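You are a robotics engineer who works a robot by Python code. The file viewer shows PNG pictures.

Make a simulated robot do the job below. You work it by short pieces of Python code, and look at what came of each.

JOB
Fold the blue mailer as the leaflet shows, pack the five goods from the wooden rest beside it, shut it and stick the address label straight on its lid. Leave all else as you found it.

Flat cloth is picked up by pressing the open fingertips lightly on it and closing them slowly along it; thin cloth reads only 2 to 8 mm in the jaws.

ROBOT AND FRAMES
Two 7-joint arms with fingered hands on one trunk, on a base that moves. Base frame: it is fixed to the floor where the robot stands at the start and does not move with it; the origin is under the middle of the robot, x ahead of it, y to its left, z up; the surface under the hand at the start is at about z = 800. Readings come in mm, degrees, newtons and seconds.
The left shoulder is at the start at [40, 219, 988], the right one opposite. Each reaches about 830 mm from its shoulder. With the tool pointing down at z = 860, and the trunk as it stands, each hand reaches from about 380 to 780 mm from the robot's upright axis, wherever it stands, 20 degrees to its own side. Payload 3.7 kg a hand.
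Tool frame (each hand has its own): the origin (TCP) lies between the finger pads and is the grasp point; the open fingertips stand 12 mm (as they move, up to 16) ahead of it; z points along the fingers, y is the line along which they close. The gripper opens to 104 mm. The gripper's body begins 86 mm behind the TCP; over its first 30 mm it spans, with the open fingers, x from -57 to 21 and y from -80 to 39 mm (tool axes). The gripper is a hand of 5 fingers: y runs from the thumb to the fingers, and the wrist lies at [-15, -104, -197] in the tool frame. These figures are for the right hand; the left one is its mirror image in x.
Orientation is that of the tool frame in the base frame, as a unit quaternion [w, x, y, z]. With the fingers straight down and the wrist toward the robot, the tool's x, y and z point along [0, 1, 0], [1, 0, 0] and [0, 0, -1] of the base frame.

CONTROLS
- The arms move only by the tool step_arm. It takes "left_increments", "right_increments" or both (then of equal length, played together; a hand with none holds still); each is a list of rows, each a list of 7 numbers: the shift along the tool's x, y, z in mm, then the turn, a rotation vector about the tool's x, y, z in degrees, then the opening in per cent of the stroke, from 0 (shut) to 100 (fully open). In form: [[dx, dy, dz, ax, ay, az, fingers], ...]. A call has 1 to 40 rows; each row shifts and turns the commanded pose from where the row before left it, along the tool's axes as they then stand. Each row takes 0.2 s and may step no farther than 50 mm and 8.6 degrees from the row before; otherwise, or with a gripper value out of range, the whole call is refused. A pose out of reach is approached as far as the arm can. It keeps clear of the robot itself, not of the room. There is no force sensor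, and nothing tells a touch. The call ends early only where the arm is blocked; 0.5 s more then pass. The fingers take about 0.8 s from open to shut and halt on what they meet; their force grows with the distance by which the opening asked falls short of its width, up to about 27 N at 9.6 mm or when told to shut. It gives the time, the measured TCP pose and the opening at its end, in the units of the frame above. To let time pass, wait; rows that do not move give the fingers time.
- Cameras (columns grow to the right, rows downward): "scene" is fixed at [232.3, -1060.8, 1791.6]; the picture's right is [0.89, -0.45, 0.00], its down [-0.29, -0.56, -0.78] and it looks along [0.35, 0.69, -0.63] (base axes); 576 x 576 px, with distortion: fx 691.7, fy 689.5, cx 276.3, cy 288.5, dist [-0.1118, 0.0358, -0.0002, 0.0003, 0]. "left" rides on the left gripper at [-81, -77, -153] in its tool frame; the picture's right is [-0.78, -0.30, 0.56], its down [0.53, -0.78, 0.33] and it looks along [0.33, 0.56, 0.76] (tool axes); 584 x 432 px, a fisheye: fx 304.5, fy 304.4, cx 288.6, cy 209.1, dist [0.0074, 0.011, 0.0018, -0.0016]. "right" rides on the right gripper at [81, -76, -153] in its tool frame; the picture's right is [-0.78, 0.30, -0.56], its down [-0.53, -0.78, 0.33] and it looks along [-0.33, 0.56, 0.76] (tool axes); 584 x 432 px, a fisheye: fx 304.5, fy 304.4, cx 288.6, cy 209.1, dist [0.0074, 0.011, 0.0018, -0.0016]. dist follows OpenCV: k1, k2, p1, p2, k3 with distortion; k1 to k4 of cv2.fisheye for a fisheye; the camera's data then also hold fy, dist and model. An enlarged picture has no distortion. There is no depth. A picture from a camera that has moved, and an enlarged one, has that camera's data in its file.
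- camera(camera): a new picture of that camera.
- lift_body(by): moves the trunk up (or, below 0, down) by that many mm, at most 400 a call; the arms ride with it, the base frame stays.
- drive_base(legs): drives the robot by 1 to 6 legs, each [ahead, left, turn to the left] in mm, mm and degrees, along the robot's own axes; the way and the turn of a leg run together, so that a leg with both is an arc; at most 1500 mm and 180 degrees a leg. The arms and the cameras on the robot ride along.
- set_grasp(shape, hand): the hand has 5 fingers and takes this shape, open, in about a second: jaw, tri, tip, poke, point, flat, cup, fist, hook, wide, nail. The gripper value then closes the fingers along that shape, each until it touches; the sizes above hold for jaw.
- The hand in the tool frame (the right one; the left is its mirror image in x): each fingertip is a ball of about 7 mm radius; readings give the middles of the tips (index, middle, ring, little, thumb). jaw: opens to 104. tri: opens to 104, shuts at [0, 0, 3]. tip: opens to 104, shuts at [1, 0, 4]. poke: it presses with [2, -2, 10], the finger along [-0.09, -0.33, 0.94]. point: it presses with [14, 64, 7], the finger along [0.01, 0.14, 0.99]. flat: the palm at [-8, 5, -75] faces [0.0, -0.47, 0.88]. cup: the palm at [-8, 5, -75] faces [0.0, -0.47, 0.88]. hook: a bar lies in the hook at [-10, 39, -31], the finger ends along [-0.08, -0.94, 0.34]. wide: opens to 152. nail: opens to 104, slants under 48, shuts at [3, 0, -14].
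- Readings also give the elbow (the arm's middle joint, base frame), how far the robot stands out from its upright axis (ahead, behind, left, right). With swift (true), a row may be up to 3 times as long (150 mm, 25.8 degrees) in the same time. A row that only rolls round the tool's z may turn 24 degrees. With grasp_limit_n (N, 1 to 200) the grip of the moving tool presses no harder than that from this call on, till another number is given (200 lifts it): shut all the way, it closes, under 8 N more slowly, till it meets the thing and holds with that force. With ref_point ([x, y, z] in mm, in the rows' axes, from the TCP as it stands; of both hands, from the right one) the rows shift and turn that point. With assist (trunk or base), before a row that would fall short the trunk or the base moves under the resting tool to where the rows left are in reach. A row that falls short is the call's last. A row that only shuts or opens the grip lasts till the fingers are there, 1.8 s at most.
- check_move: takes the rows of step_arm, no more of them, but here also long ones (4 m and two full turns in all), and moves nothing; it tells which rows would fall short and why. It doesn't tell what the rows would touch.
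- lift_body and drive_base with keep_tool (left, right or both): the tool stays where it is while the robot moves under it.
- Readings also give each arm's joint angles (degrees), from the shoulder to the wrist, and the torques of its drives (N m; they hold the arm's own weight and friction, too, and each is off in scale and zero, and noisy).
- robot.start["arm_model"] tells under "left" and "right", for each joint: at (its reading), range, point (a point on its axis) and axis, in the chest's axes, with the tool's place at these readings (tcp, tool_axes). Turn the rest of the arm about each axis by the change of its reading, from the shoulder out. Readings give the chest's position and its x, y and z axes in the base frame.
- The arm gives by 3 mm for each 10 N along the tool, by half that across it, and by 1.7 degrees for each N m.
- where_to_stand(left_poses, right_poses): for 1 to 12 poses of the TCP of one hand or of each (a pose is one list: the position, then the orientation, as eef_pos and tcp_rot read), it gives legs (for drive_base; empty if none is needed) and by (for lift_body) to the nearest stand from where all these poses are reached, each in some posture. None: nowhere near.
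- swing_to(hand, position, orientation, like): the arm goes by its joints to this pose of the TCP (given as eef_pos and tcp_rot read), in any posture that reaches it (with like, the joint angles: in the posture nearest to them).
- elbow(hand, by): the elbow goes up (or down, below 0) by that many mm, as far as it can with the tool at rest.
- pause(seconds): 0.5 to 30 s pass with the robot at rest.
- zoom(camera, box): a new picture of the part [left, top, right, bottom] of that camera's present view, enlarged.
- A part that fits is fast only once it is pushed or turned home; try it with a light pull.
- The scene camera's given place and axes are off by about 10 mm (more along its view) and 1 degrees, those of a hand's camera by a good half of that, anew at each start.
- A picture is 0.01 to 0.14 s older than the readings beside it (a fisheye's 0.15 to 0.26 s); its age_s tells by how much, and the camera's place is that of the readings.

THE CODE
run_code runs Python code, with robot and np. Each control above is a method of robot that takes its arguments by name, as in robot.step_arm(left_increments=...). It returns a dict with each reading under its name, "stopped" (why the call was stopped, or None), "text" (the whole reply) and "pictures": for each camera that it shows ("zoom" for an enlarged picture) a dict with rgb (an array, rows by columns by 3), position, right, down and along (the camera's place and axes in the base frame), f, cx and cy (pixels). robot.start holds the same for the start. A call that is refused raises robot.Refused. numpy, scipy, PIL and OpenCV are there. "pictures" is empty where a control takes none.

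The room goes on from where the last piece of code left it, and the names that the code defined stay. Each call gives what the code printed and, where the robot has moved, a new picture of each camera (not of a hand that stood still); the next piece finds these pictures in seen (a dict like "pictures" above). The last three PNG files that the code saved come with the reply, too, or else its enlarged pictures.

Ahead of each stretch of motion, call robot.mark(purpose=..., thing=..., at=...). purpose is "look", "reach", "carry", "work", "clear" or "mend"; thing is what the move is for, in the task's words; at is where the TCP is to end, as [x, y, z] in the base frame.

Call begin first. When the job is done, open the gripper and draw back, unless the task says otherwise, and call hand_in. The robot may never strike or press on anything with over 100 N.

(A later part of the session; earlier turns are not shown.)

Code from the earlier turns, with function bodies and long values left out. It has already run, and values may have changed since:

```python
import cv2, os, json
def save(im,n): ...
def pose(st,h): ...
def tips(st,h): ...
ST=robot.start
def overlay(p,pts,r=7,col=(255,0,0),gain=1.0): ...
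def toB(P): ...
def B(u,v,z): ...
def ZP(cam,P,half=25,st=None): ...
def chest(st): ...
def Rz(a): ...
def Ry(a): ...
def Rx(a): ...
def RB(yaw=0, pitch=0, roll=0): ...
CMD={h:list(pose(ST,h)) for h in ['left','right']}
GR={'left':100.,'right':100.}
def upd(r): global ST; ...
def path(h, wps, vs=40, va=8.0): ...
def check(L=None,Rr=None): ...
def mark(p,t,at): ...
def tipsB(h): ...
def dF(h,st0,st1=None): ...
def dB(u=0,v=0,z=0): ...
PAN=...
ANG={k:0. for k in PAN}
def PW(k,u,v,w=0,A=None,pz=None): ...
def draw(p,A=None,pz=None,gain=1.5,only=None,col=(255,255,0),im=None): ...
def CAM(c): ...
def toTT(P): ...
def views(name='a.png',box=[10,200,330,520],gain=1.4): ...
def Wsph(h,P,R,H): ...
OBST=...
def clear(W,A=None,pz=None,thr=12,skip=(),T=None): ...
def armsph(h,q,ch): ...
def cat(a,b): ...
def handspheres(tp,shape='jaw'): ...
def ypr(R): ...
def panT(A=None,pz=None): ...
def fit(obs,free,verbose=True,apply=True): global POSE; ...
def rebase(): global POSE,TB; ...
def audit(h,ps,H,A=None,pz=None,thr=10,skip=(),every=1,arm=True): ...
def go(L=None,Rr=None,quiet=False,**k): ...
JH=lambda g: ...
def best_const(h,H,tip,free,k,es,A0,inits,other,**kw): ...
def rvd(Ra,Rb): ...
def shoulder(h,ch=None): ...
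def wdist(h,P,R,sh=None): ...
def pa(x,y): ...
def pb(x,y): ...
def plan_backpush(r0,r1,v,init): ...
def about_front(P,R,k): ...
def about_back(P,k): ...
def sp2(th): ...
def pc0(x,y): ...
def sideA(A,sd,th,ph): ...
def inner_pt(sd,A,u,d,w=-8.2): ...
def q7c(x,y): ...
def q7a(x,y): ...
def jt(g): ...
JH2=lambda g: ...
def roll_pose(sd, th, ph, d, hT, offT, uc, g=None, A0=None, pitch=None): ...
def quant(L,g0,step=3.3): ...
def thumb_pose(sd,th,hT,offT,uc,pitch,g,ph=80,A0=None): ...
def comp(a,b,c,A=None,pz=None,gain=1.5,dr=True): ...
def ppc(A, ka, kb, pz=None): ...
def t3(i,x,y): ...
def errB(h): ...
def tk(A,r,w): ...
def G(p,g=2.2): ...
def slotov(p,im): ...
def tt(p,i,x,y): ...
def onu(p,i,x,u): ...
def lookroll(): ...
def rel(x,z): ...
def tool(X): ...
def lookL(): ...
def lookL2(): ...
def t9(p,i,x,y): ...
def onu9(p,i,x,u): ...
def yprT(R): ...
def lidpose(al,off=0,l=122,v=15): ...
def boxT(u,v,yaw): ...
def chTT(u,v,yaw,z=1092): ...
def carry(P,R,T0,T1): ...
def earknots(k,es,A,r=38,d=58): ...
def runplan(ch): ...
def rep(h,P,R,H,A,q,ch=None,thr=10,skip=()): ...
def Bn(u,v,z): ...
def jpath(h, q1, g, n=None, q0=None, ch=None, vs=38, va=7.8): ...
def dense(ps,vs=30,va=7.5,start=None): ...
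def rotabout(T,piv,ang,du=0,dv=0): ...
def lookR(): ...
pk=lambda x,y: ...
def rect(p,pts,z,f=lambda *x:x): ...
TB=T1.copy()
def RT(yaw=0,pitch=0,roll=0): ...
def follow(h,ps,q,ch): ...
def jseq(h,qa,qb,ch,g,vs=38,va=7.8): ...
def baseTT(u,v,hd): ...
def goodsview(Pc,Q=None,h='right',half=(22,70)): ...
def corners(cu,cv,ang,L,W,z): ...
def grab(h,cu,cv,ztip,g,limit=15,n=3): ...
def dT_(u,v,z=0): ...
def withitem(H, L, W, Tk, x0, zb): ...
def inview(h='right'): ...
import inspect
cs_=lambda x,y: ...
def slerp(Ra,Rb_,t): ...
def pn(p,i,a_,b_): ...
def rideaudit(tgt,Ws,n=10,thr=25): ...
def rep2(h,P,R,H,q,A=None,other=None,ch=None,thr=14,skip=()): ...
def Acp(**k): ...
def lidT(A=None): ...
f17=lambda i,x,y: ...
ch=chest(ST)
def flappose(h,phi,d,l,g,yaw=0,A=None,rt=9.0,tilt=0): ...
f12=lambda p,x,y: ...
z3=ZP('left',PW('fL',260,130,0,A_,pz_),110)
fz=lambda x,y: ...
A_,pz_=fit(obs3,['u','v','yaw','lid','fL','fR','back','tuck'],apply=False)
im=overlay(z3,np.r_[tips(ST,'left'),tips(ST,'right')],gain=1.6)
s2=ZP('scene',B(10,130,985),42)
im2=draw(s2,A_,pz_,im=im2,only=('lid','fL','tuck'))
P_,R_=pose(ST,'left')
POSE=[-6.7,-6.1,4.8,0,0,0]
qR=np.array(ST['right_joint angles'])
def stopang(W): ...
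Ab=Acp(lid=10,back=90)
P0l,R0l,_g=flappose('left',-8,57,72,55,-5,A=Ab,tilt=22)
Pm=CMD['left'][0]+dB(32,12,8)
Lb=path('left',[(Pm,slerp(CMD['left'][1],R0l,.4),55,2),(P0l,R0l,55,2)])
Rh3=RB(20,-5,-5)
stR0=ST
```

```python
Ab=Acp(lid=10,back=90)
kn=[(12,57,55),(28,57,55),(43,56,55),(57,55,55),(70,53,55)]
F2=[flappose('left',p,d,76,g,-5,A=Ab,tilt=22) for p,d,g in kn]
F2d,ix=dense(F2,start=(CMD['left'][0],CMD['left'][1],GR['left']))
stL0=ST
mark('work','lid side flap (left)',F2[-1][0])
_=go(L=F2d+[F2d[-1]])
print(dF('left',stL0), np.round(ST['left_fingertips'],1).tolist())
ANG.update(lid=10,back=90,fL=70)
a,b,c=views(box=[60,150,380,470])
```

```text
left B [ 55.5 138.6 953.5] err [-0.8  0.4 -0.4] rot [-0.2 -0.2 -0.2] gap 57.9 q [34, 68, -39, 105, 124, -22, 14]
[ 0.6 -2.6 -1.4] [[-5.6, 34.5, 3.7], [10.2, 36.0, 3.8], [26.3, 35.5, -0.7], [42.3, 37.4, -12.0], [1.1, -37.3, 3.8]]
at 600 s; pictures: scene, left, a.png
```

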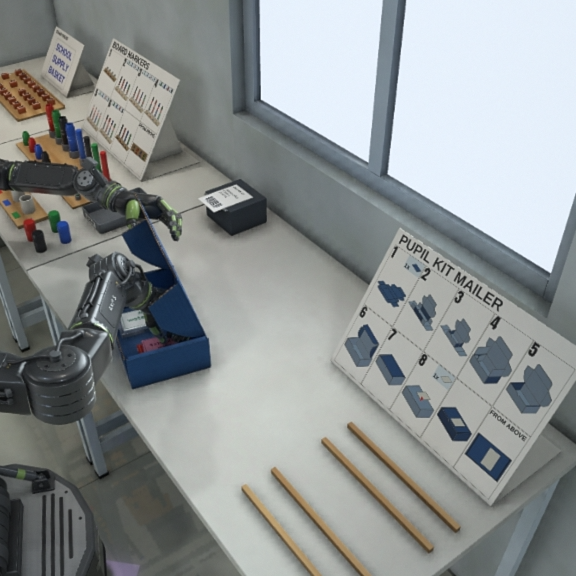

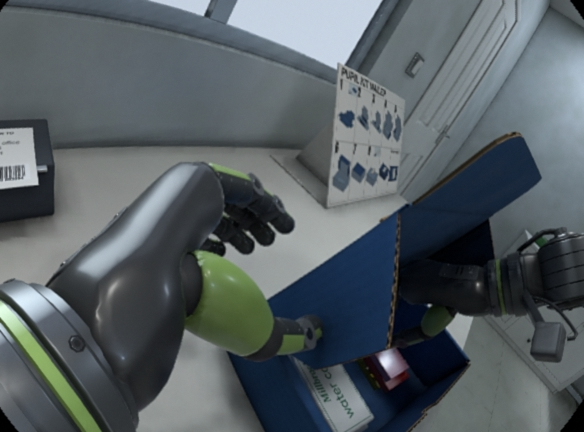

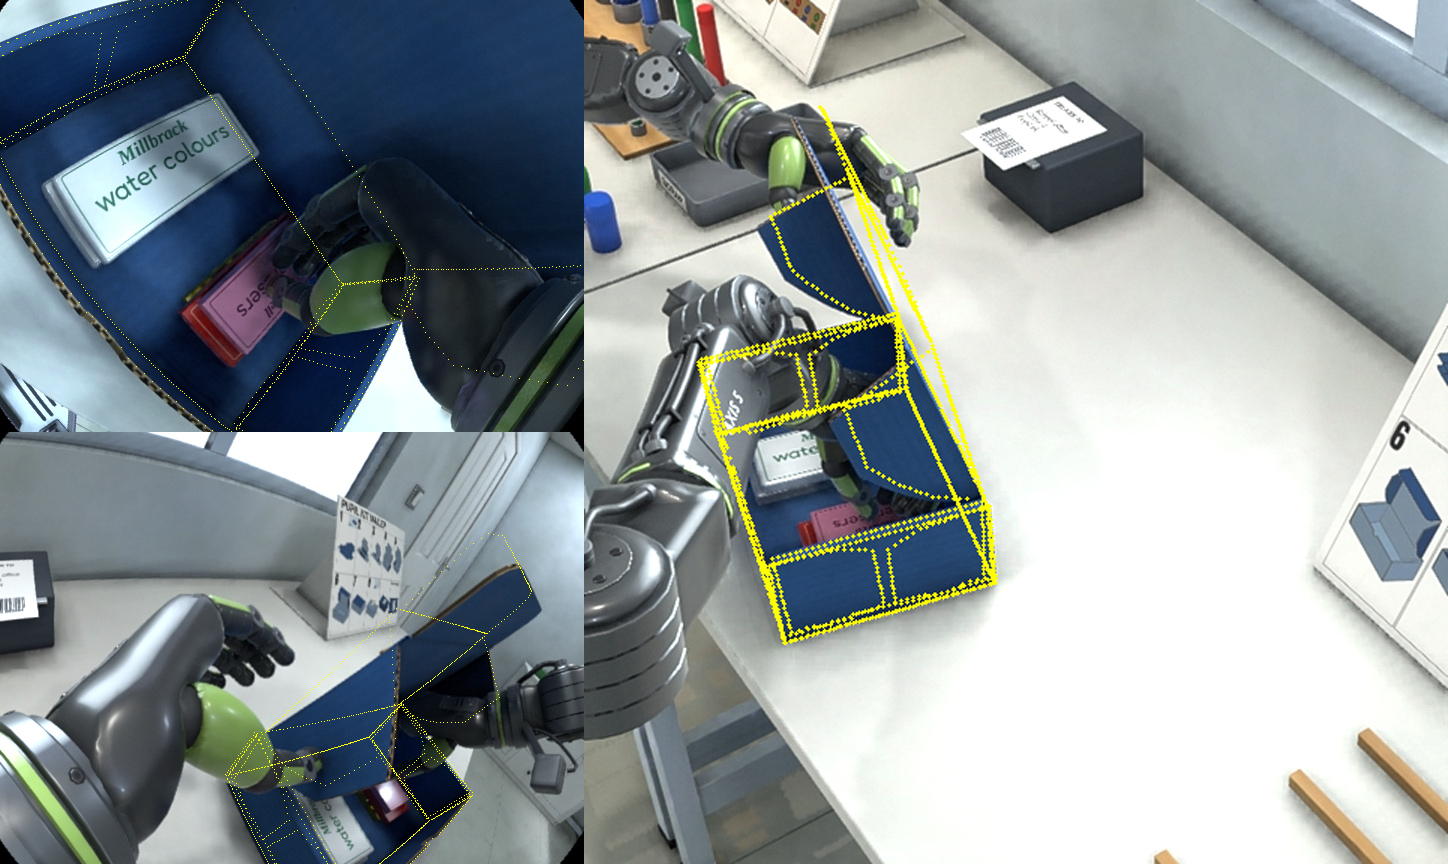

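```python
kn=[(88,49,14,55),(105,48,13,46)]
F2=[flappose('left',p,d,76,g,-5,A=Acp(lid=la,back=89),tilt=22) for p,d,la,g in kn]
_=go(L=F2+[F2[-1]])
ANG.update(lid=13,back=89,fL=105)
a,b,c=views(box=[60,150,380,470])
print(dF('left',stL0), np.round(ST['left_fingertips'],1).tolist())
```

```text
left B [ 48.1 109.5 950.4] err [-0.4  1.2 -1.3] rot [ 0.1 -0.  -0.1] gap 41.9 q [38, 67, -46, 109, 115, -15, 22]
[ 5.2 -6.8 -2.8] [[-6.6, 27.7, 4.0], [10.6, 28.8, 2.7], [27.2, 31.2, 0.5], [43.6, 33.8, -11.4], [-0.4, -25.0, 2.1]]
at 602 s; pictures: scene, left, a.png
```

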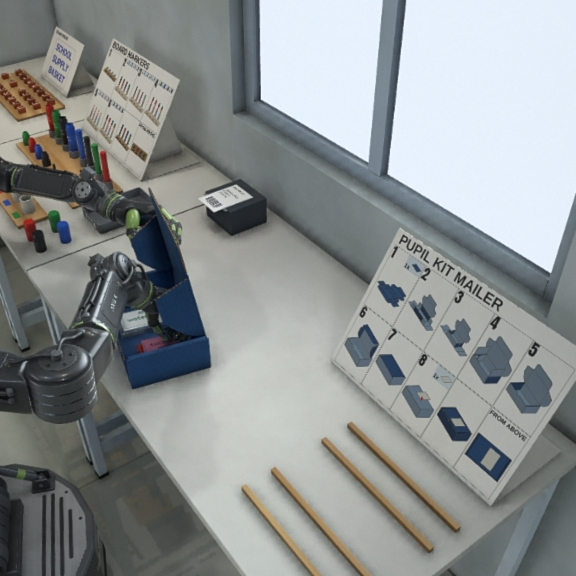

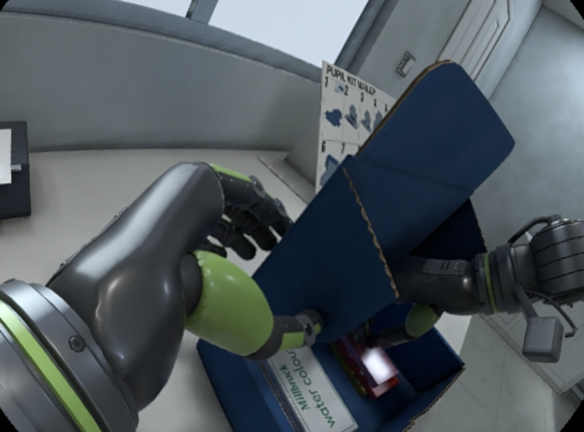

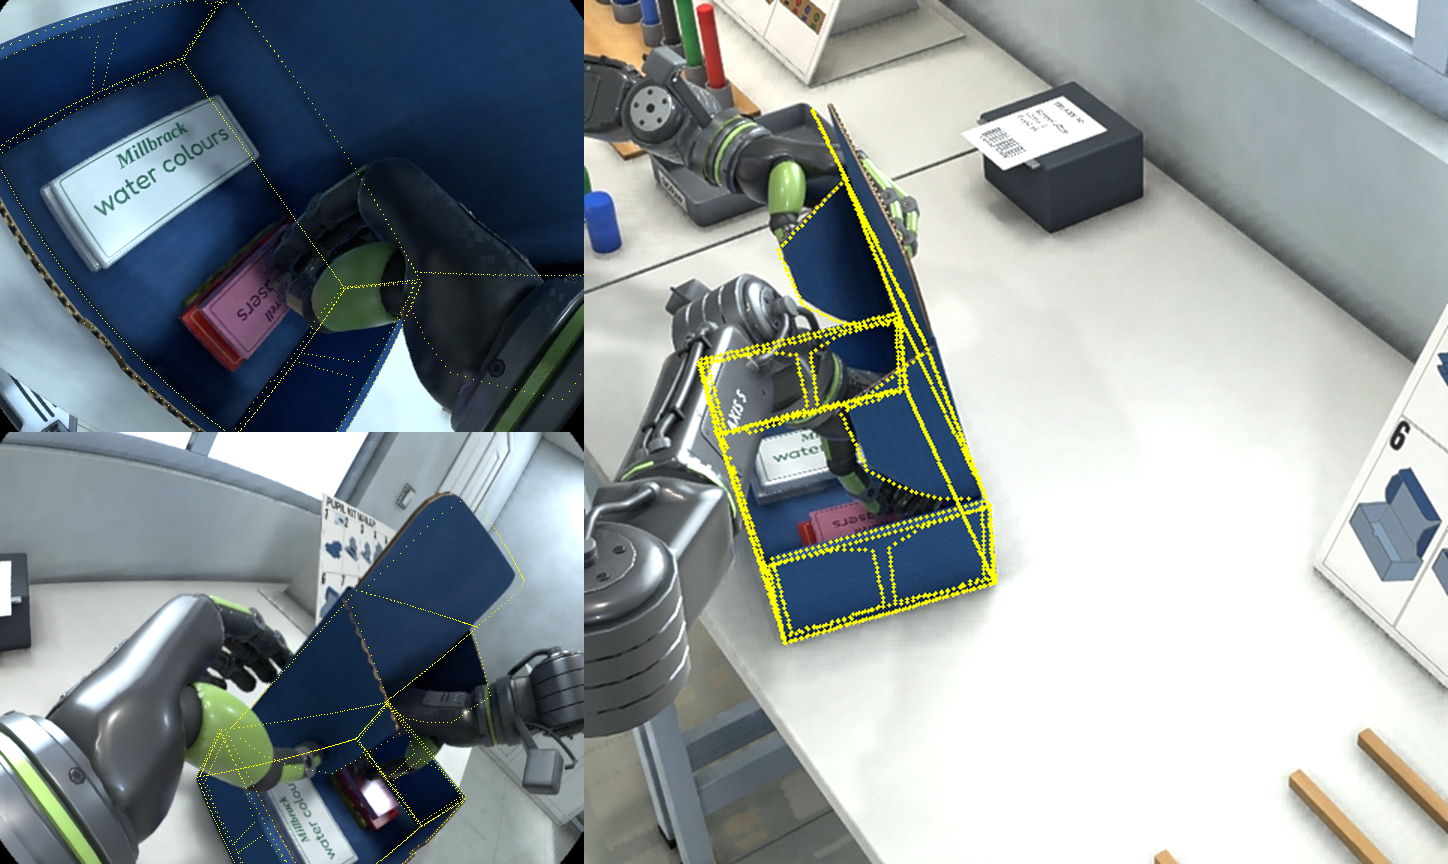

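```python
Ab=Acp(lid=10,back=89)
kn=[(120,48,38),(135,49,31),(148,50,24),(158,51,18)]
F3=[flappose('left',p,d,76,g,-5,A=Ab,tilt=22) for p,d,g in kn]
audit('left',F3,JH2,A=[Acp(lid=10,back=89,fL=p) for p,d,g in kn],thr=8)
mark('work','lid side flap (left)',F3[-1][0])
_=go(L=F3+[F3[-1]])
print(dF('left',stL0), np.round(ST['left_fingertips'],1).tolist())
ANG.update(lid=10,fL=164)
a,b,c=views(box=[60,150,380,470])
z2=CAM('left'); s=ZP('scene',B(60,90,960),45)
save(np.hstack([cv2.resize(draw(z2,gain=2.0,only=('fL',)),None,fx=1.7,fy=1.7,interpolation=cv2.INTER_CUBIC),cv2.resize(draw(s,gain=1.8,only=('fL',)),(734,734),interpolation=cv2.INTER_CUBIC)]),'b.png')
```

```text
0 ik 0 [45, 67, -53, 109, 107, -15, 33] [('lid', 'indexT', -0.7), ('fL', 'thumbT', -2.4)]
1 ik 0 [48, 65, -56, 109, 101, -14, 39] [('lid', 'indexT', -2.8), ('fL', 'thumb2', -1.6)]
2 ik 0 [49, 64, -58, 108, 97, -14, 44] [('lid', 'indexT', -3.1), ('fL', 'thumb2', -1.5)]
3 ik 0 [51, 63, -58, 108, 94, -14, 47] [('lid', 'indexT', -2.5), ('fL', 'thumb2', -1.5)]
left B [ 59.4  69.6 953.2] err [ 0.4  0.2 -1.1] rot [ 0.  -0.1 -0.4] gap 34.0 q [54, 64, -63, 108, 98, -13, 44]
[ 8.  -9.1 -1.8] [[-6.5, 22.8, 2.7], [11.1, 18.4, 4.0], [26.3, 18.6, 1.2], [42.9, 19.9, -11.7], [0.0, -26.2, 3.1]]
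at 604 s; pictures: scene, left, a.png, b.png
```

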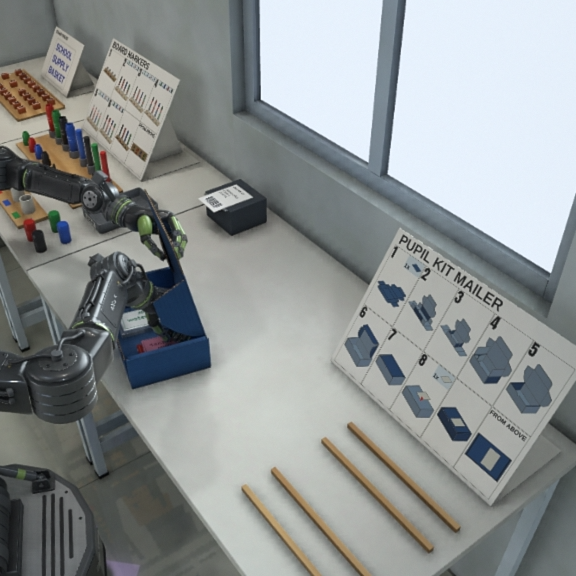

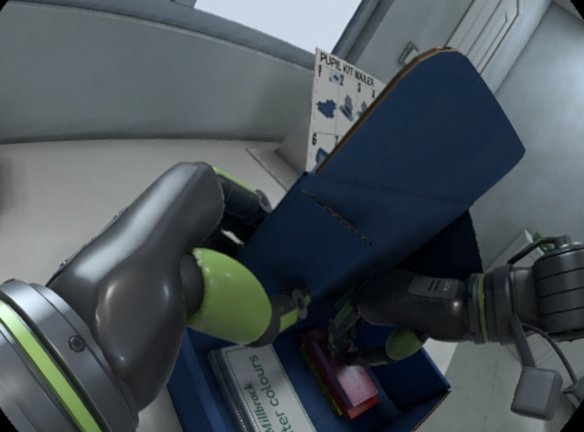

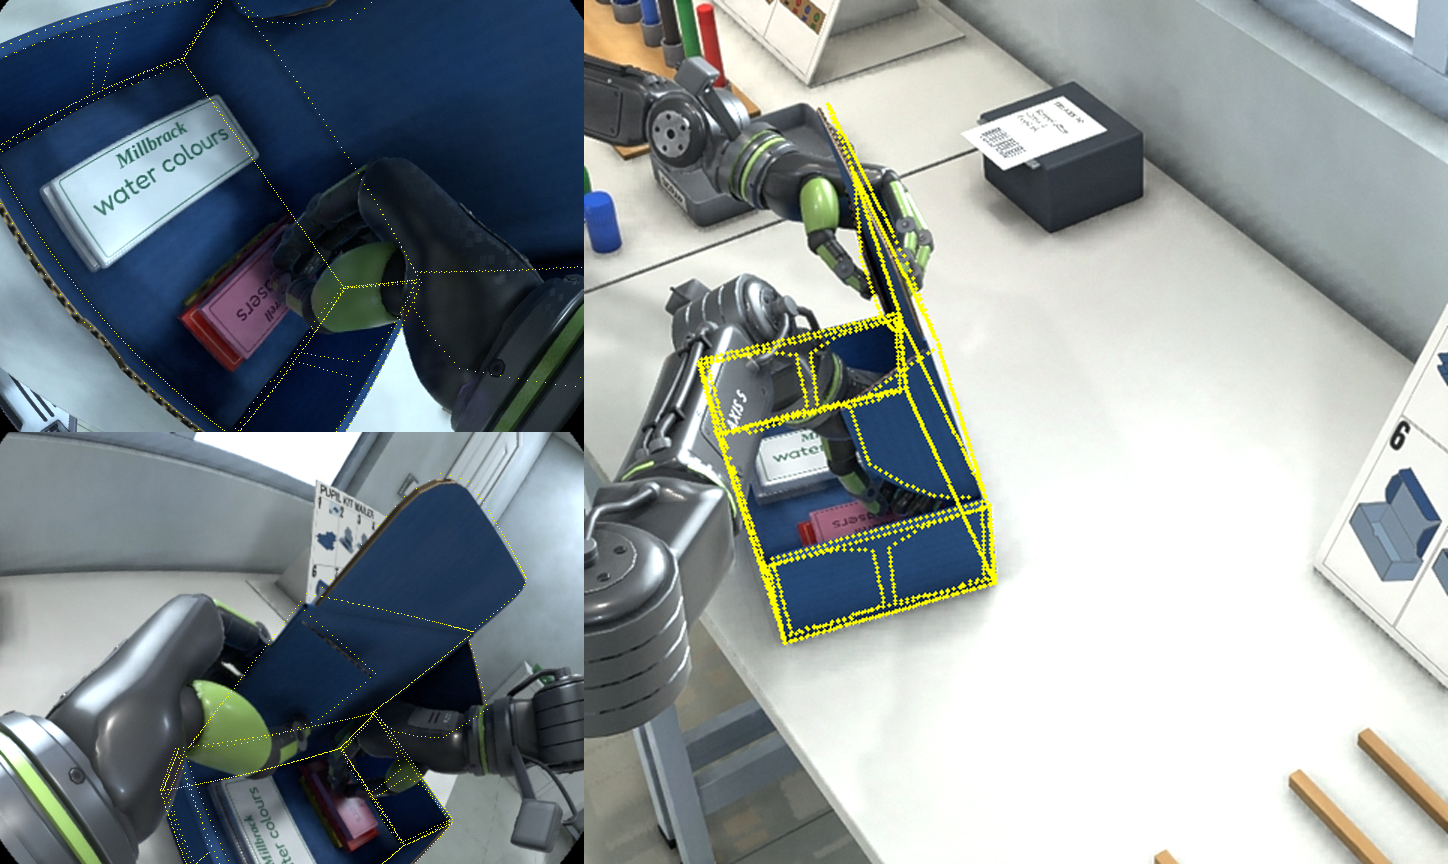

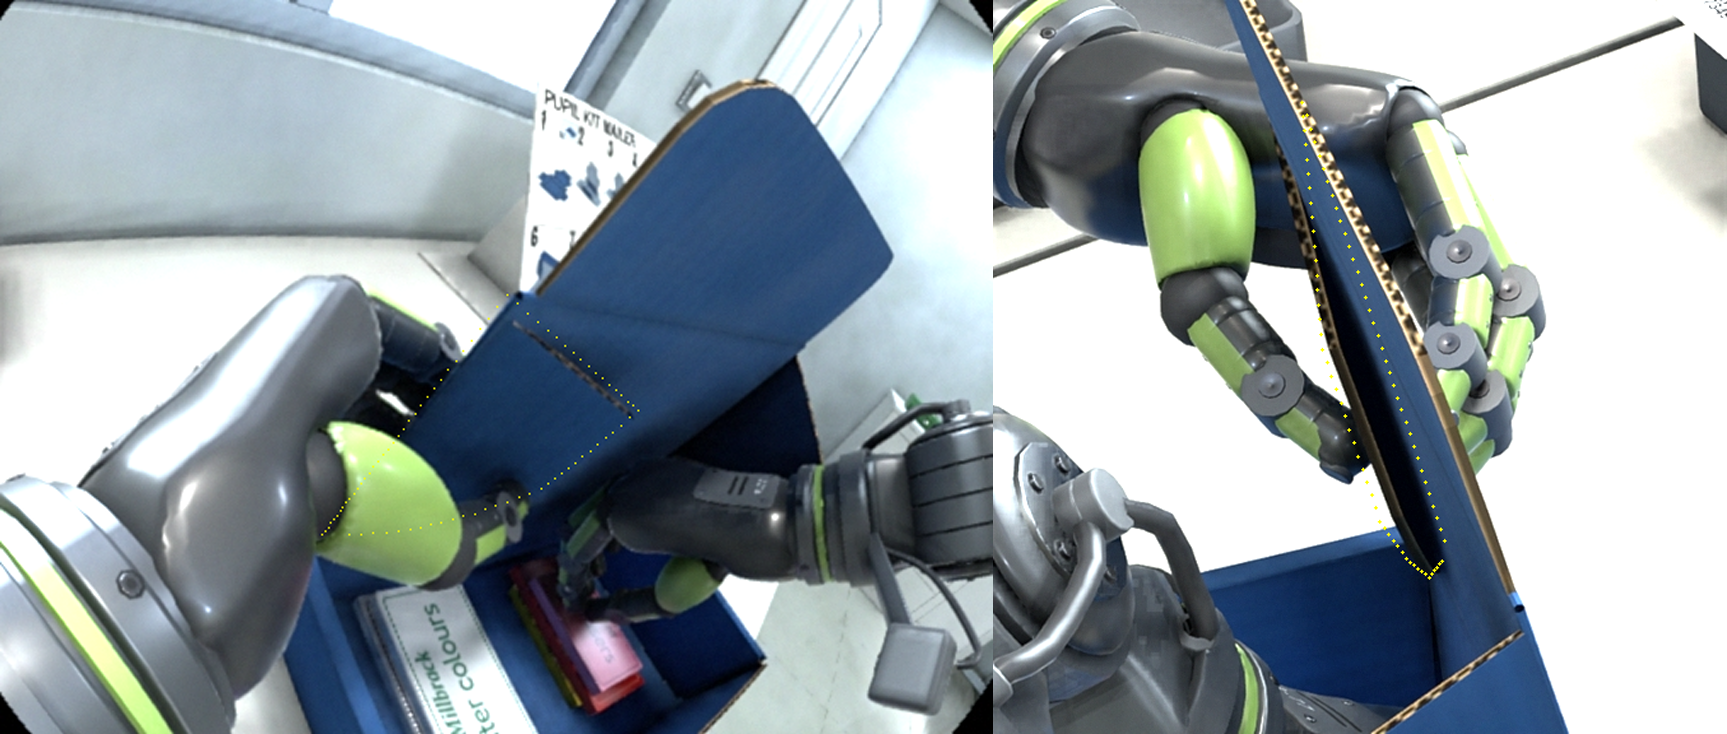

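```python
upd(robot.pause(seconds=1.5)); print(ST['left_finger_gap'], np.round(ST['left_fingertips'],1).tolist())
kn=[(150,50,26),(130,48,38),(105,48,50),(85,48,55),(66,50,55)]
F4=[flappose('left',p,d,76,g,-5,A=Ab,tilt=22) for p,d,g in kn]
mark('clear','lid side flap (left)',F4[-1][0])
_=go(L=F4)
ANG.update(lid=11,back=87,fL=92)
a,b,c=views(box=[60,150,380,470])
z2=CAM('left'); s=ZP('scene',B(40,0,960),80)
save(np.hstack([cv2.resize(G(z2,2.0),None,fx=1.7,fy=1.7,interpolation=cv2.INTER_CUBIC),cv2.resize(G(s,1.6),(734,734),interpolation=cv2.INTER_CUBIC)]),'b.png')
```

```text
11.9 [[-5.7, 12.8, 2.5], [11.3, 9.1, 5.4], [27.7, 10.2, -0.1], [43.3, 8.1, -12.5], [1.1, -17.1, 2.8]]
left B [ 63.3 139.5 955.9] err [-0.2 -0.7  0.9] rot [ 0.  -0.1 -0.4] gap 55.3 q [38, 68, -42, 103, 124, -23, 16]
at 607 s; pictures: scene, left, a.png, b.png
```

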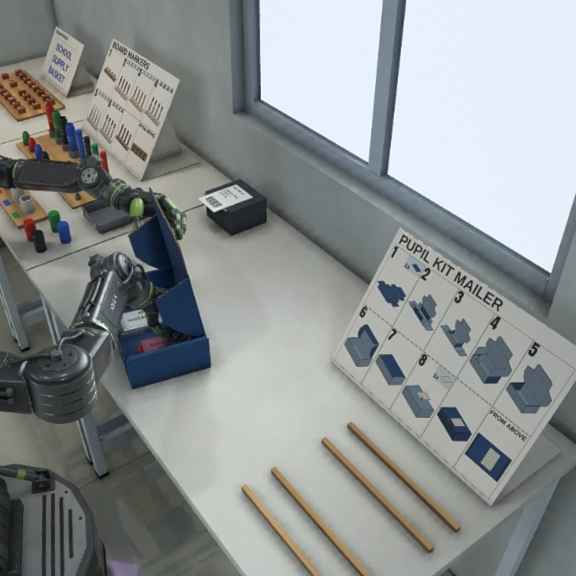

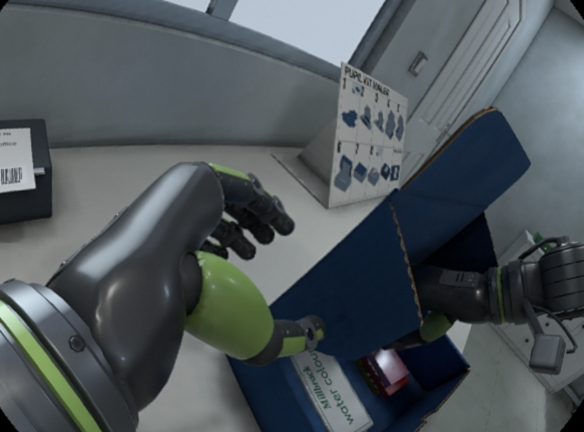

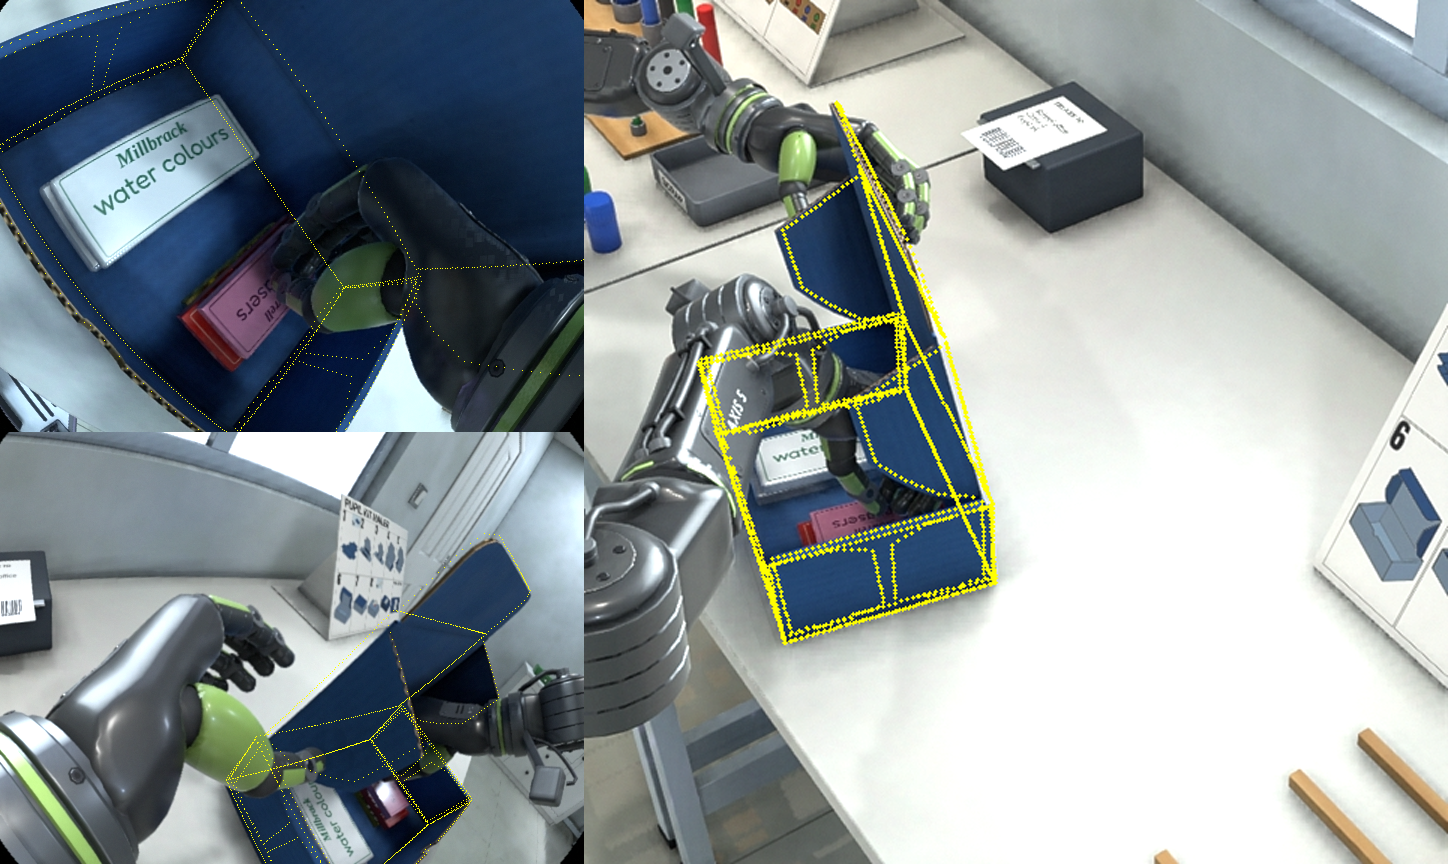

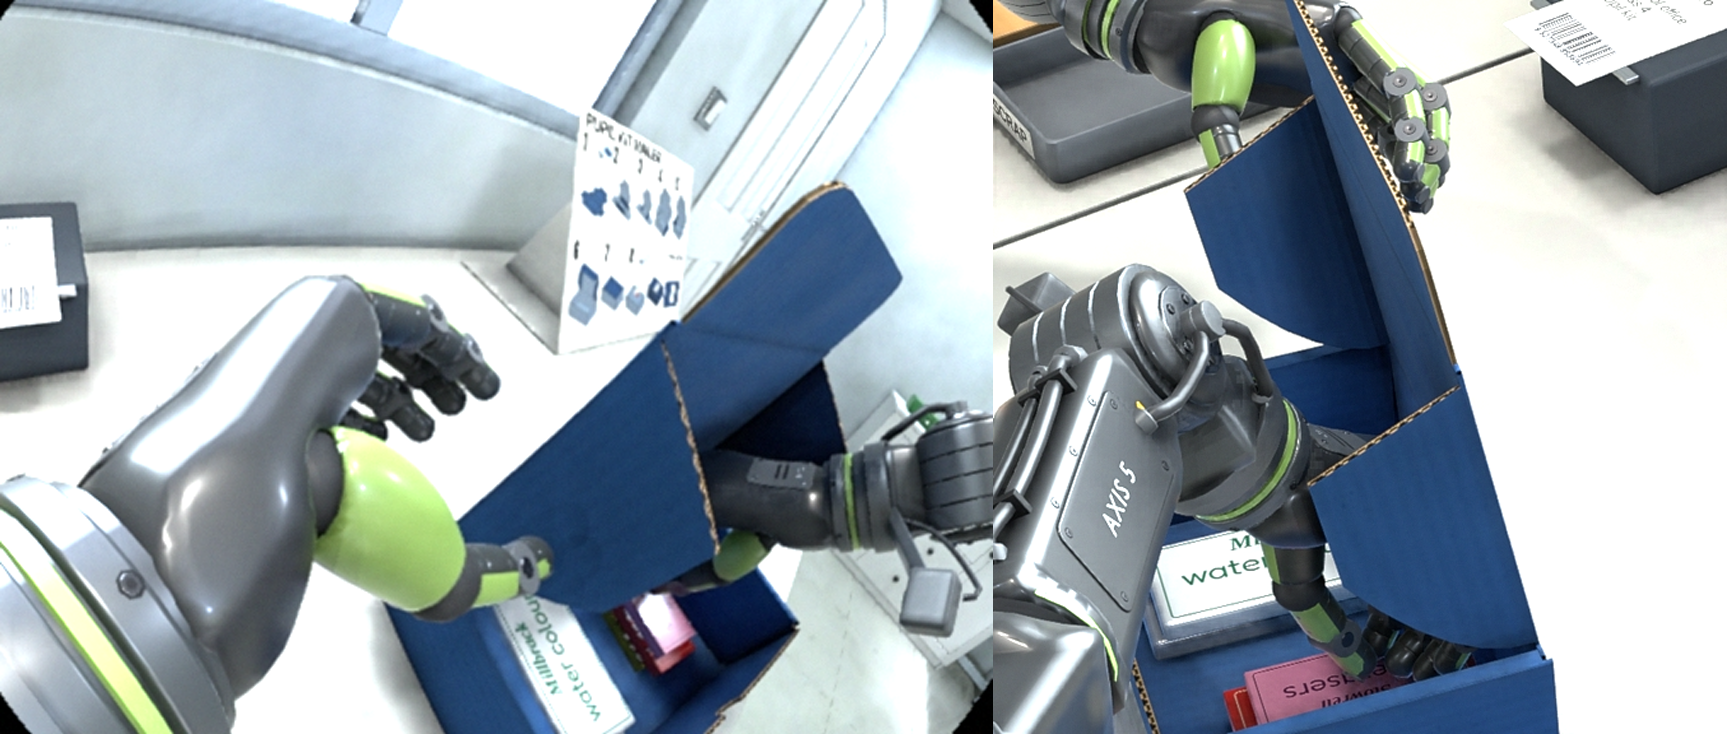

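```python
f7=lambda p,x,y:[(x-993+.5)*p['rgb'].shape[1]/734-.5,(y+.5)*p['rgb'].shape[0]/734-.5]
obs=[(s,f7(s,1185,189),'fL',(282.5,182)),(s,f7(s,1224,298),'fL',(226.5,182)),(s,f7(s,1316,97),'fL',(307,112.5)),(s,f7(s,1307,485),'fR',(282.5,-182)),(s,f7(s,1460,388),'fR',(307,-112.5)),(s,f7(s,1460,374),'lid',(313.7,-113)),(s,f7(s,1538,648),'back',(158,-113)),(s,f7(s,1341,582),'fR',(226.5,-182)),
(z2,f17(0,718,553),'fL',(282.5,182)),(z2,f17(0,665,342),'fL',(307,112.5)),(z2,f17(0,824,360),'fR',(307,-112.5)),(z2,f17(0,902,276),'tuck',(382,-98))]
_=fit(obs,['lid','back','fL','fR','tuck'])
print(ANG)
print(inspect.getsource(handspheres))
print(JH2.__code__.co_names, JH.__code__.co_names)
```

```text
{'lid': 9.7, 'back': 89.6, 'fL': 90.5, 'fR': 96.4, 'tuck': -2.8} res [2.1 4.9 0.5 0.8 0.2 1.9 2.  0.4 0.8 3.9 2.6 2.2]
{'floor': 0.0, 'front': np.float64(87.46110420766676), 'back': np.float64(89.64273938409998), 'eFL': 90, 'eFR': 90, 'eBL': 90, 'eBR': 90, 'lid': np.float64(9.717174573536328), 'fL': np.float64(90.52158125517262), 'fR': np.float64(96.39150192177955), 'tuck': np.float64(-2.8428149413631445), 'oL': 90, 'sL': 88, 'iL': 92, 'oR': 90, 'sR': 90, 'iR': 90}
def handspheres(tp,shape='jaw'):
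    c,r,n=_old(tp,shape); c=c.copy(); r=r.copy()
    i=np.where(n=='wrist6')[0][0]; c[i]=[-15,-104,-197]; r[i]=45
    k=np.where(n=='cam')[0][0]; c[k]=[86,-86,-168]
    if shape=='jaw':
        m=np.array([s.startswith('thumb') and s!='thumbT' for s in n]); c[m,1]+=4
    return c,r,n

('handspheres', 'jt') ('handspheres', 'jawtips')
at 607 s; pictures: none, as the robot has not moved
```

```python
ANG.update(tuck=-2,fL=91,fR=96,lid=9.7,back=89.6)
ch=chest(ST); qL=np.array(ST['left_joint angles']); qR=np.array(ST['right_joint angles'])
print(toB(shoulder('left')),toB(shoulder('right')))
def blockR(yaw,tilt):
    z=np.array([0,-1,0.]); y=np.array([1,0,0.]); R=np.c_[np.cross(y,z),y,z]
    return TB[:3,:3]@Rz(-yaw)@Rx(tilt)@R
for yaw,tilt in [(35,25),(30,30),(25,35),(35,40),(20,45)]:
    R=blockR(yaw,tilt); P=B(98,88,866); W=Wsph('left',P,R,JH2(3)); Xb=toB(W[0])
    m=(Xb[:,1]<124+W[1]*.5)&(Xb[:,2]<885); i=np.argmin(np.where(m,Xb[:,0]-W[1],999))
    print((R[:,2]@TB[:3,:3]).round(2).tolist(),'front-most',W[2][i],(Xb[i,0]-W[1][i]).round(1),Xb[i].round(),end=' ')
    rep2('left',P,R,JH2(3),qL,A=Acp(lid=-3),thr=16)
def tuckpinch(phi,th,lead,d=52,v=20,g=0,A0=None):
    A=Acp(lid=th+90-ANG['back'],tuck=phi); X=PW('tuck',313.7+d,v,0,A); R=RB(0,th+phi+lead,0)
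    return (X-R@[0,0,3.5],R,g),A
q=qR
KT=[(-2,9.3,6),(6,9.3,12),(20,9.3,12),(35,9,9),(55,7,2),(75,5,-6),(90,3,-12),(102,2,-17)]
for k in KT:
    (P,R,g),A=tuckpinch(*k); print(k,toB(P).round(),end=' '); q=rep2('right',P,R,JH2(2),q,A=A,thr=12)
```

```text
[-414.9  221.7 1093.8] [-481.  -211.6 1094.1]
[-0.52, -0.74, -0.42] front-most thumbT 81.1 [ 88.  91. 865.] [-35, 0, -65] ik 0 [56, 37, -49, 54, 128, -70, -10] 562 [('back', 'thumbT', 0.2), ('eBL', 'thumb1', 3.9), ('lid', 'thumb1', 3.5), ('fL', 'thumb1', 4.4), ('oL', 'thumb1', 4.2), ('sL', 'thumb1', 7.0), ('iL', 'thumb1', 6.2)] 
[-0.43, -0.75, -0.5] front-most thumb1 80.4 [ 89. 109. 874.] [-30, 0, -60] ik 0 [54, 42, -51, 65, 124, -60, -4] 536 [('back', 'thumb1', -0.6), ('eBL', 'thumb1', 1.2), ('lid', 'thumb1', 0.5), ('fL', 'thumb1', 1.1), ('oL', 'thumb1', 1.0), ('sL', 'thumb1', 3.7), ('iL', 'thumb1', 3.7)] 
[-0.35, -0.74, -0.57] front-most thumb1 78.3 [ 87. 108. 876.] [-25, 0, -55] ik 0 [54, 47, -54, 74, 117, -51, 4] 511 [('back', 'thumb1', -2.7), ('eBL', 'thumb1', -0.4), ('lid', 'thumb1', -2.4), ('fL', 'thumb1', -2.1), ('oL', 'thumb1', -1.1), ('sL', 'thumb1', 0.8), ('iL', 'thumb1', 0.8)] 
[-0.44, -0.63, -0.64] front-most thumb1 81.3 [ 90. 109. 877.] [-35, 0, -50] ik 0 [59, 42, -55, 66, 117, -62, -5] 535 [('back', 'thumb1', 0.3), ('eBL', 'thumb1', 3.5), ('lid', 'thumb1', 0.8), ('fL', 'thumb1', 1.1), ('oL', 'thumb1', 3.5), ('sL', 'thumb1', 4.9), ('iL', 'thumb1', 4.9)] 
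[-0.24, -0.66, -0.71] front-most thumb1 75.3 [ 84. 111. 884.] [-20, 0, -45] ik 0 [58, 51, -59, 85, 101, -45, 20] 479 [('back', 'thumb1', -5.3), ('eBL', 'thumb1', 1.6), ('lid', 'thumb1', -6.2), ('fL', 'thumb1', -6.0), ('oL', 'thumb1', 1.3), ('sL', 'thumb1', -0.2), ('iL', 'thumb1', -0.2)] 
(-2, 9.3, 6) [  47.   20. 1089.] [0, 13, 0] ik 0 [110, 6, -83, 88, 61, -85, 74] 468 [('tuck', 'thumb2', -1.0)] 
(6, 9.3, 12) [  40.   20. 1087.] [0, 27, 0] ik 0 [109, 9, -87, 101, 46, -86, 86] 419 [('tuck', 'thumb2', -0.8)] 
(20, 9.3, 12) [  27.   20. 1082.] [0, 41, 0] ik 0 [108, 9, -93, 112, 28, -91, 97] 376 [('tuck', 'thumb2', -0.8)] 
(35, 9, 9) [  17.   20. 1073.] [0, 53, 0] ik 0 [106, 8, -100, 117, 13, -98, 105] 353 [('tuck', 'thumb2', -0.9)] 
(55, 7, 2) [  12.   20. 1060.] [0, 64, 0] ik 0 [104, 5, -109, 118, -2, -105, 110] 349 [('tuck', 'thumb2', -1.2)] 
(75, 5, -6) [  12.   20. 1045.] [0, 74, 0] ik 0 [101, 1, -118, 115, -14, -111, 115] 363 [('tuck', 'thumb2', -1.8)] 
(90, 3, -12) [  17.   20. 1033.] [0, 81, 0] ik 0 [92, 2, -118, 110, -30, -111, 110] 383 [('tuck', 'thumb2', -2.3)] 
(102, 2, -17) [  21.   20. 1023.] [0, 87, 0] ik 0 [87, 2, -120, 105, -40, -111, 110] 405 [('tuck', 'thumb2', -2.7)]
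at 607 s; pictures: none, as the robot has not moved
```

```python
def tuckpinch(phi,th,lead,d=52,v=-5,g=0,sl=20):
    A=Acp(lid=th+90-ANG['back'],tuck=phi); X=PW('tuck',313.7+d,v,0,A); R=RB(0,th+phi+lead,0)@Ry(sl)
    return (X-R@[0,0,3.5],R,g),A
q=qR
for k in KT:
    (P,R,g),A=tuckpinch(*k); print(k,toB(P).round(),(R[:,2]@TB[:3,:3]).round(2).tolist(),end=' '); q=rep2('right',P,R,JH2(2),q,A=A,thr=12)
Rk=blockR(38,33); Pk=B(102,88,867)
Rl=CMD['left'][1]
Lk=quant(path('left',[(B(100,160,945),slerp(Rl,Rk,.4),35),(B(125,135,900),slerp(Rl,Rk,.9),10),(B(116,98,872),Rk,3),(Pk,Rk,3)],vs=40),55)
audit('left',Lk,JH2,thr=14)
(Pt,Rt,_g),At=tuckpinch(-2,9.3,6); Rc_=CMD['right'][1]
Rup=quant(path('right',[(B(8,-50,852),Rc_,6,1),(B(-22,-42,885),slerp(Rc_,Rt,.1),6,1),(B(-45,-35,925),slerp(Rc_,Rt,.25),6,1),(B(-62,-20,1020),slerp(Rc_,Rt,.6),15),(B(-35,-20,1105),slerp(Rc_,Rt,.9),30),(B(15,-20,1140),Rt,35),(Pt-Rt[:,2]*45,Rt,35,1),(Pt-Rt[:,2]*20,Rt,35,1),(Pt,Rt,35,1)],vs=48),6)
audit('right',Rup,JH2,thr=14)
check(L=Lk,Rr=Rup+[tuckpinch(*k)[0] for k in KT[:1]])
```

```text
(-2, 9.3, 6) [  48.   -6. 1088.] [0.22, 0.34, -0.91] [5, 14, 19] ik 0 [102, 21, -77, 98, 61, -71, 78] 431 [('tuck', 'thumb2', -1.1)] 
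(6, 9.3, 12) [  40.   -6. 1087.] [0.43, 0.34, -0.84] [9, 29, 18] ik 0 [98, 24, -79, 110, 42, -70, 87] 382 [('tuck', 'thumb2', -0.8)] 
(20, 9.3, 12) [  27.   -6. 1081.] [0.62, 0.34, -0.71] [14, 43, 15] ik 0 [92, 26, -82, 120, 19, -72, 94] 339 [('tuck', 'thumb2', -0.8)] 
(35, 9, 9) [  17.   -6. 1073.] [0.75, 0.34, -0.57] [16, 55, 12] ik 0 [87, 27, -86, 125, -1, -74, 98] 317 [('tuck', 'thumb2', -0.9)] 
(55, 7, 2) [  12.   -6. 1060.] [0.84, 0.34, -0.41] [18, 65, 9] ik 0 [81, 27, -91, 126, -22, -74, 102] 315 [('tuck', 'thumb2', -1.2)] 
(75, 5, -6) [  12.   -6. 1045.] [0.9, 0.34, -0.26] [19, 75, 5] ik 0 [76, 27, -97, 122, -42, -74, 107] 332 [('tuck', 'thumb2', -1.7)] 
(90, 3, -12) [  17.   -6. 1033.] [0.93, 0.34, -0.15] [20, 82, 3] ik 0 [74, 26, -100, 117, -54, -74, 113] 355 [('tuck', 'thumb2', -2.2)] 
(102, 2, -17) [  21.   -6. 1023.] [0.94, 0.34, -0.05] [20, 87, 1] ik 0 [72, 25, -103, 111, -64, -76, 117] 378 [('tuck', 'thumb2', -2.6)] 
0 ik 0 [42, 62, -41, 92, 127, -37, 8] []
1 ik 0 [49, 57, -42, 79, 128, -52, 2] []
2 ik 0 [53, 51, -44, 70, 126, -60, -2] []
3 ik 0 [58, 45, -47, 60, 125, -68, -7] []
4 ik 0 [63, 39, -49, 48, 123, -76, -13] []
5 ik 0 [62, 37, -50, 48, 123, -75, -13] []
6 ik 0 [62, 35, -51, 47, 122, -74, -14] []
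7 ik 0 [59, 37, -51, 54, 122, -71, -11] [('back', 'thumbT', 4.5), ('eBL', 'thumb1', 8.6), ('lid', 'thumb1', 6.6), ('fL', 'thumb1', 7.6), ('oL', 'thumb1', 8.8), ('sL', 'thumb1', 10.7), ('iL', 'thumb1', 10.7)]
0 ik 0 [89, 20, -96, 98, 59, -68, 56] [('lid', 'palm', 8.6), ('fR', 'palm', 8.4)]
1 ik 0 [92, 22, -93, 107, 59, -72, 63] [('fR', 'palm', 13.8)]
2 ik 0 [94, 24, -89, 114, 60, -76, 71] []
3 ik 0 [97, 25, -86, 117, 61, -77, 74] []
4 ik 0 [99, 25, -83, 118, 63, -79, 78] []
5 ik 0 [101, 26, -80, 120, 65, -80, 82] []
6 ik 0 [103, 26, -77, 117, 66, -80, 82] []
7 ik 0 [106, 26, -74, 113, 68, -80, 83] []
8 ik 0 [106, 25, -73, 107, 68, -78, 80] []
9 ik 0 [107, 23, -73, 101, 68, -77, 77] []
10 ik 0 [105, 22, -74, 97, 67, -74, 75] []
11 ik 0 [103, 21, -75, 98, 64, -72, 76] []
12 ik 0 [101, 21, -77, 98, 61, -71, 78] []
every row is in reach
left fingertips at the last pose, as now bent (base frame): [[610.0, 44.0, 870.0], [617.0, 50.0, 856.0], [625.0, 59.0, 843.0], [639.0, 71.0, 838.0], [560.0, 96.0, 865.0]]
right fingertips at the last pose, as now bent (base frame): [[532.0, -10.0, 1090.0], [535.0, -25.0, 1083.0], [537.0, -42.0, 1079.0], [535.0, -60.0, 1087.0], [521.0, -14.0, 1085.0]]
at 607 s; pictures: scene
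```

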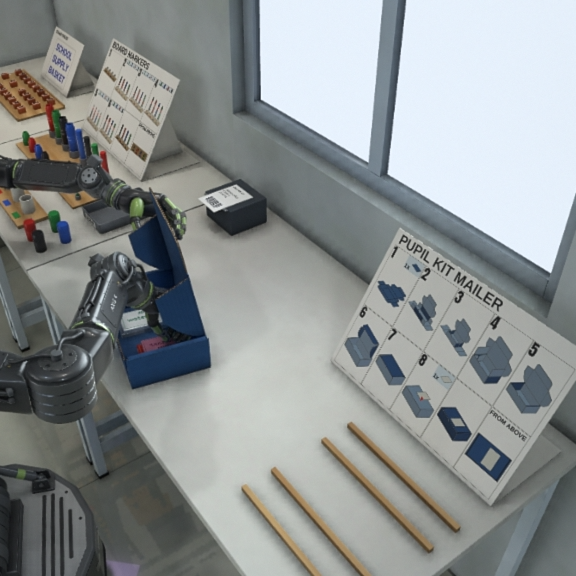

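```python
SL=15
(Pt,Rt,_g),At=tuckpinch(-2,9.3,6,sl=SL)
Rup=quant(path('right',[(B(8,-50,852),Rc_,6,1),(B(-22,-42,885),slerp(Rc_,Rt,.1),6,1),(B(-45,-35,925),slerp(Rc_,Rt,.25),6,1),(B(-62,-20,1020),slerp(Rc_,Rt,.6),15),(B(-35,-18,1105),slerp(Rc_,Rt,.9),30),(B(15,-17,1138),Rt,35),(Pt-Rt[:,2]*42,Rt,35,1),(Pt-Rt[:,2]*18,Rt,35,1),(Pt,Rt,35,1)],vs=48),6)
audit('right',Rup,JH2,thr=12,every=2)
mark('reach','tuck flap',Pt)
_=go(L=Lk,Rr=Rup)
print(tipsB('left').round(1).tolist())
T=panT()['tuck']; print(((tips(ST,'right')-T[:3,3])@T[:3,:3]-[313.7,0,0]).round(1).tolist())
a,b,c=views(box=[60,130,380,450])
```

```text
0 ik 0 [89, 20, -96, 98, 59, -68, 56] [('lid', 'palm', 8.6), ('fR', 'palm', 8.4)]
2 ik 0 [95, 23, -90, 114, 60, -77, 71] []
4 ik 0 [100, 24, -84, 118, 63, -81, 78] []
6 ik 0 [105, 24, -78, 116, 67, -83, 82] []
8 ik 0 [108, 22, -75, 106, 68, -82, 79] []
10 ik 0 [107, 19, -75, 96, 66, -77, 74] []
12 ik 0 [103, 18, -78, 97, 61, -75, 77] []
left B [105.2  88.8 866.5] err [ 3.2  0.8 -0.5] rot [0.1 0.3 0.2] gap 3.1 q [59, 37, -50, 56, 121, -71, -10]
right B [  48.6   -4.5 1088.4] err [ 1.1  1.4 -0. ] rot [-0.2  0.2  0.1] gap 33.8 q [104, 18, -78, 97, 62, -76, 77]
[[108.4, 77.8, 868.8], [112.9, 85.3, 855.5], [122.2, 94.7, 842.9], [134.6, 107.9, 837.4], [95.8, 92.0, 865.0]]
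[[55.6, 2.6, -26.2], [50.9, -14.3, -26.3], [49.9, -30.5, -27.4], [57.9, -49.8, -29.1], [49.8, -4.1, 25.7]]
at 611 s; pictures: scene, right, left, a.png
```

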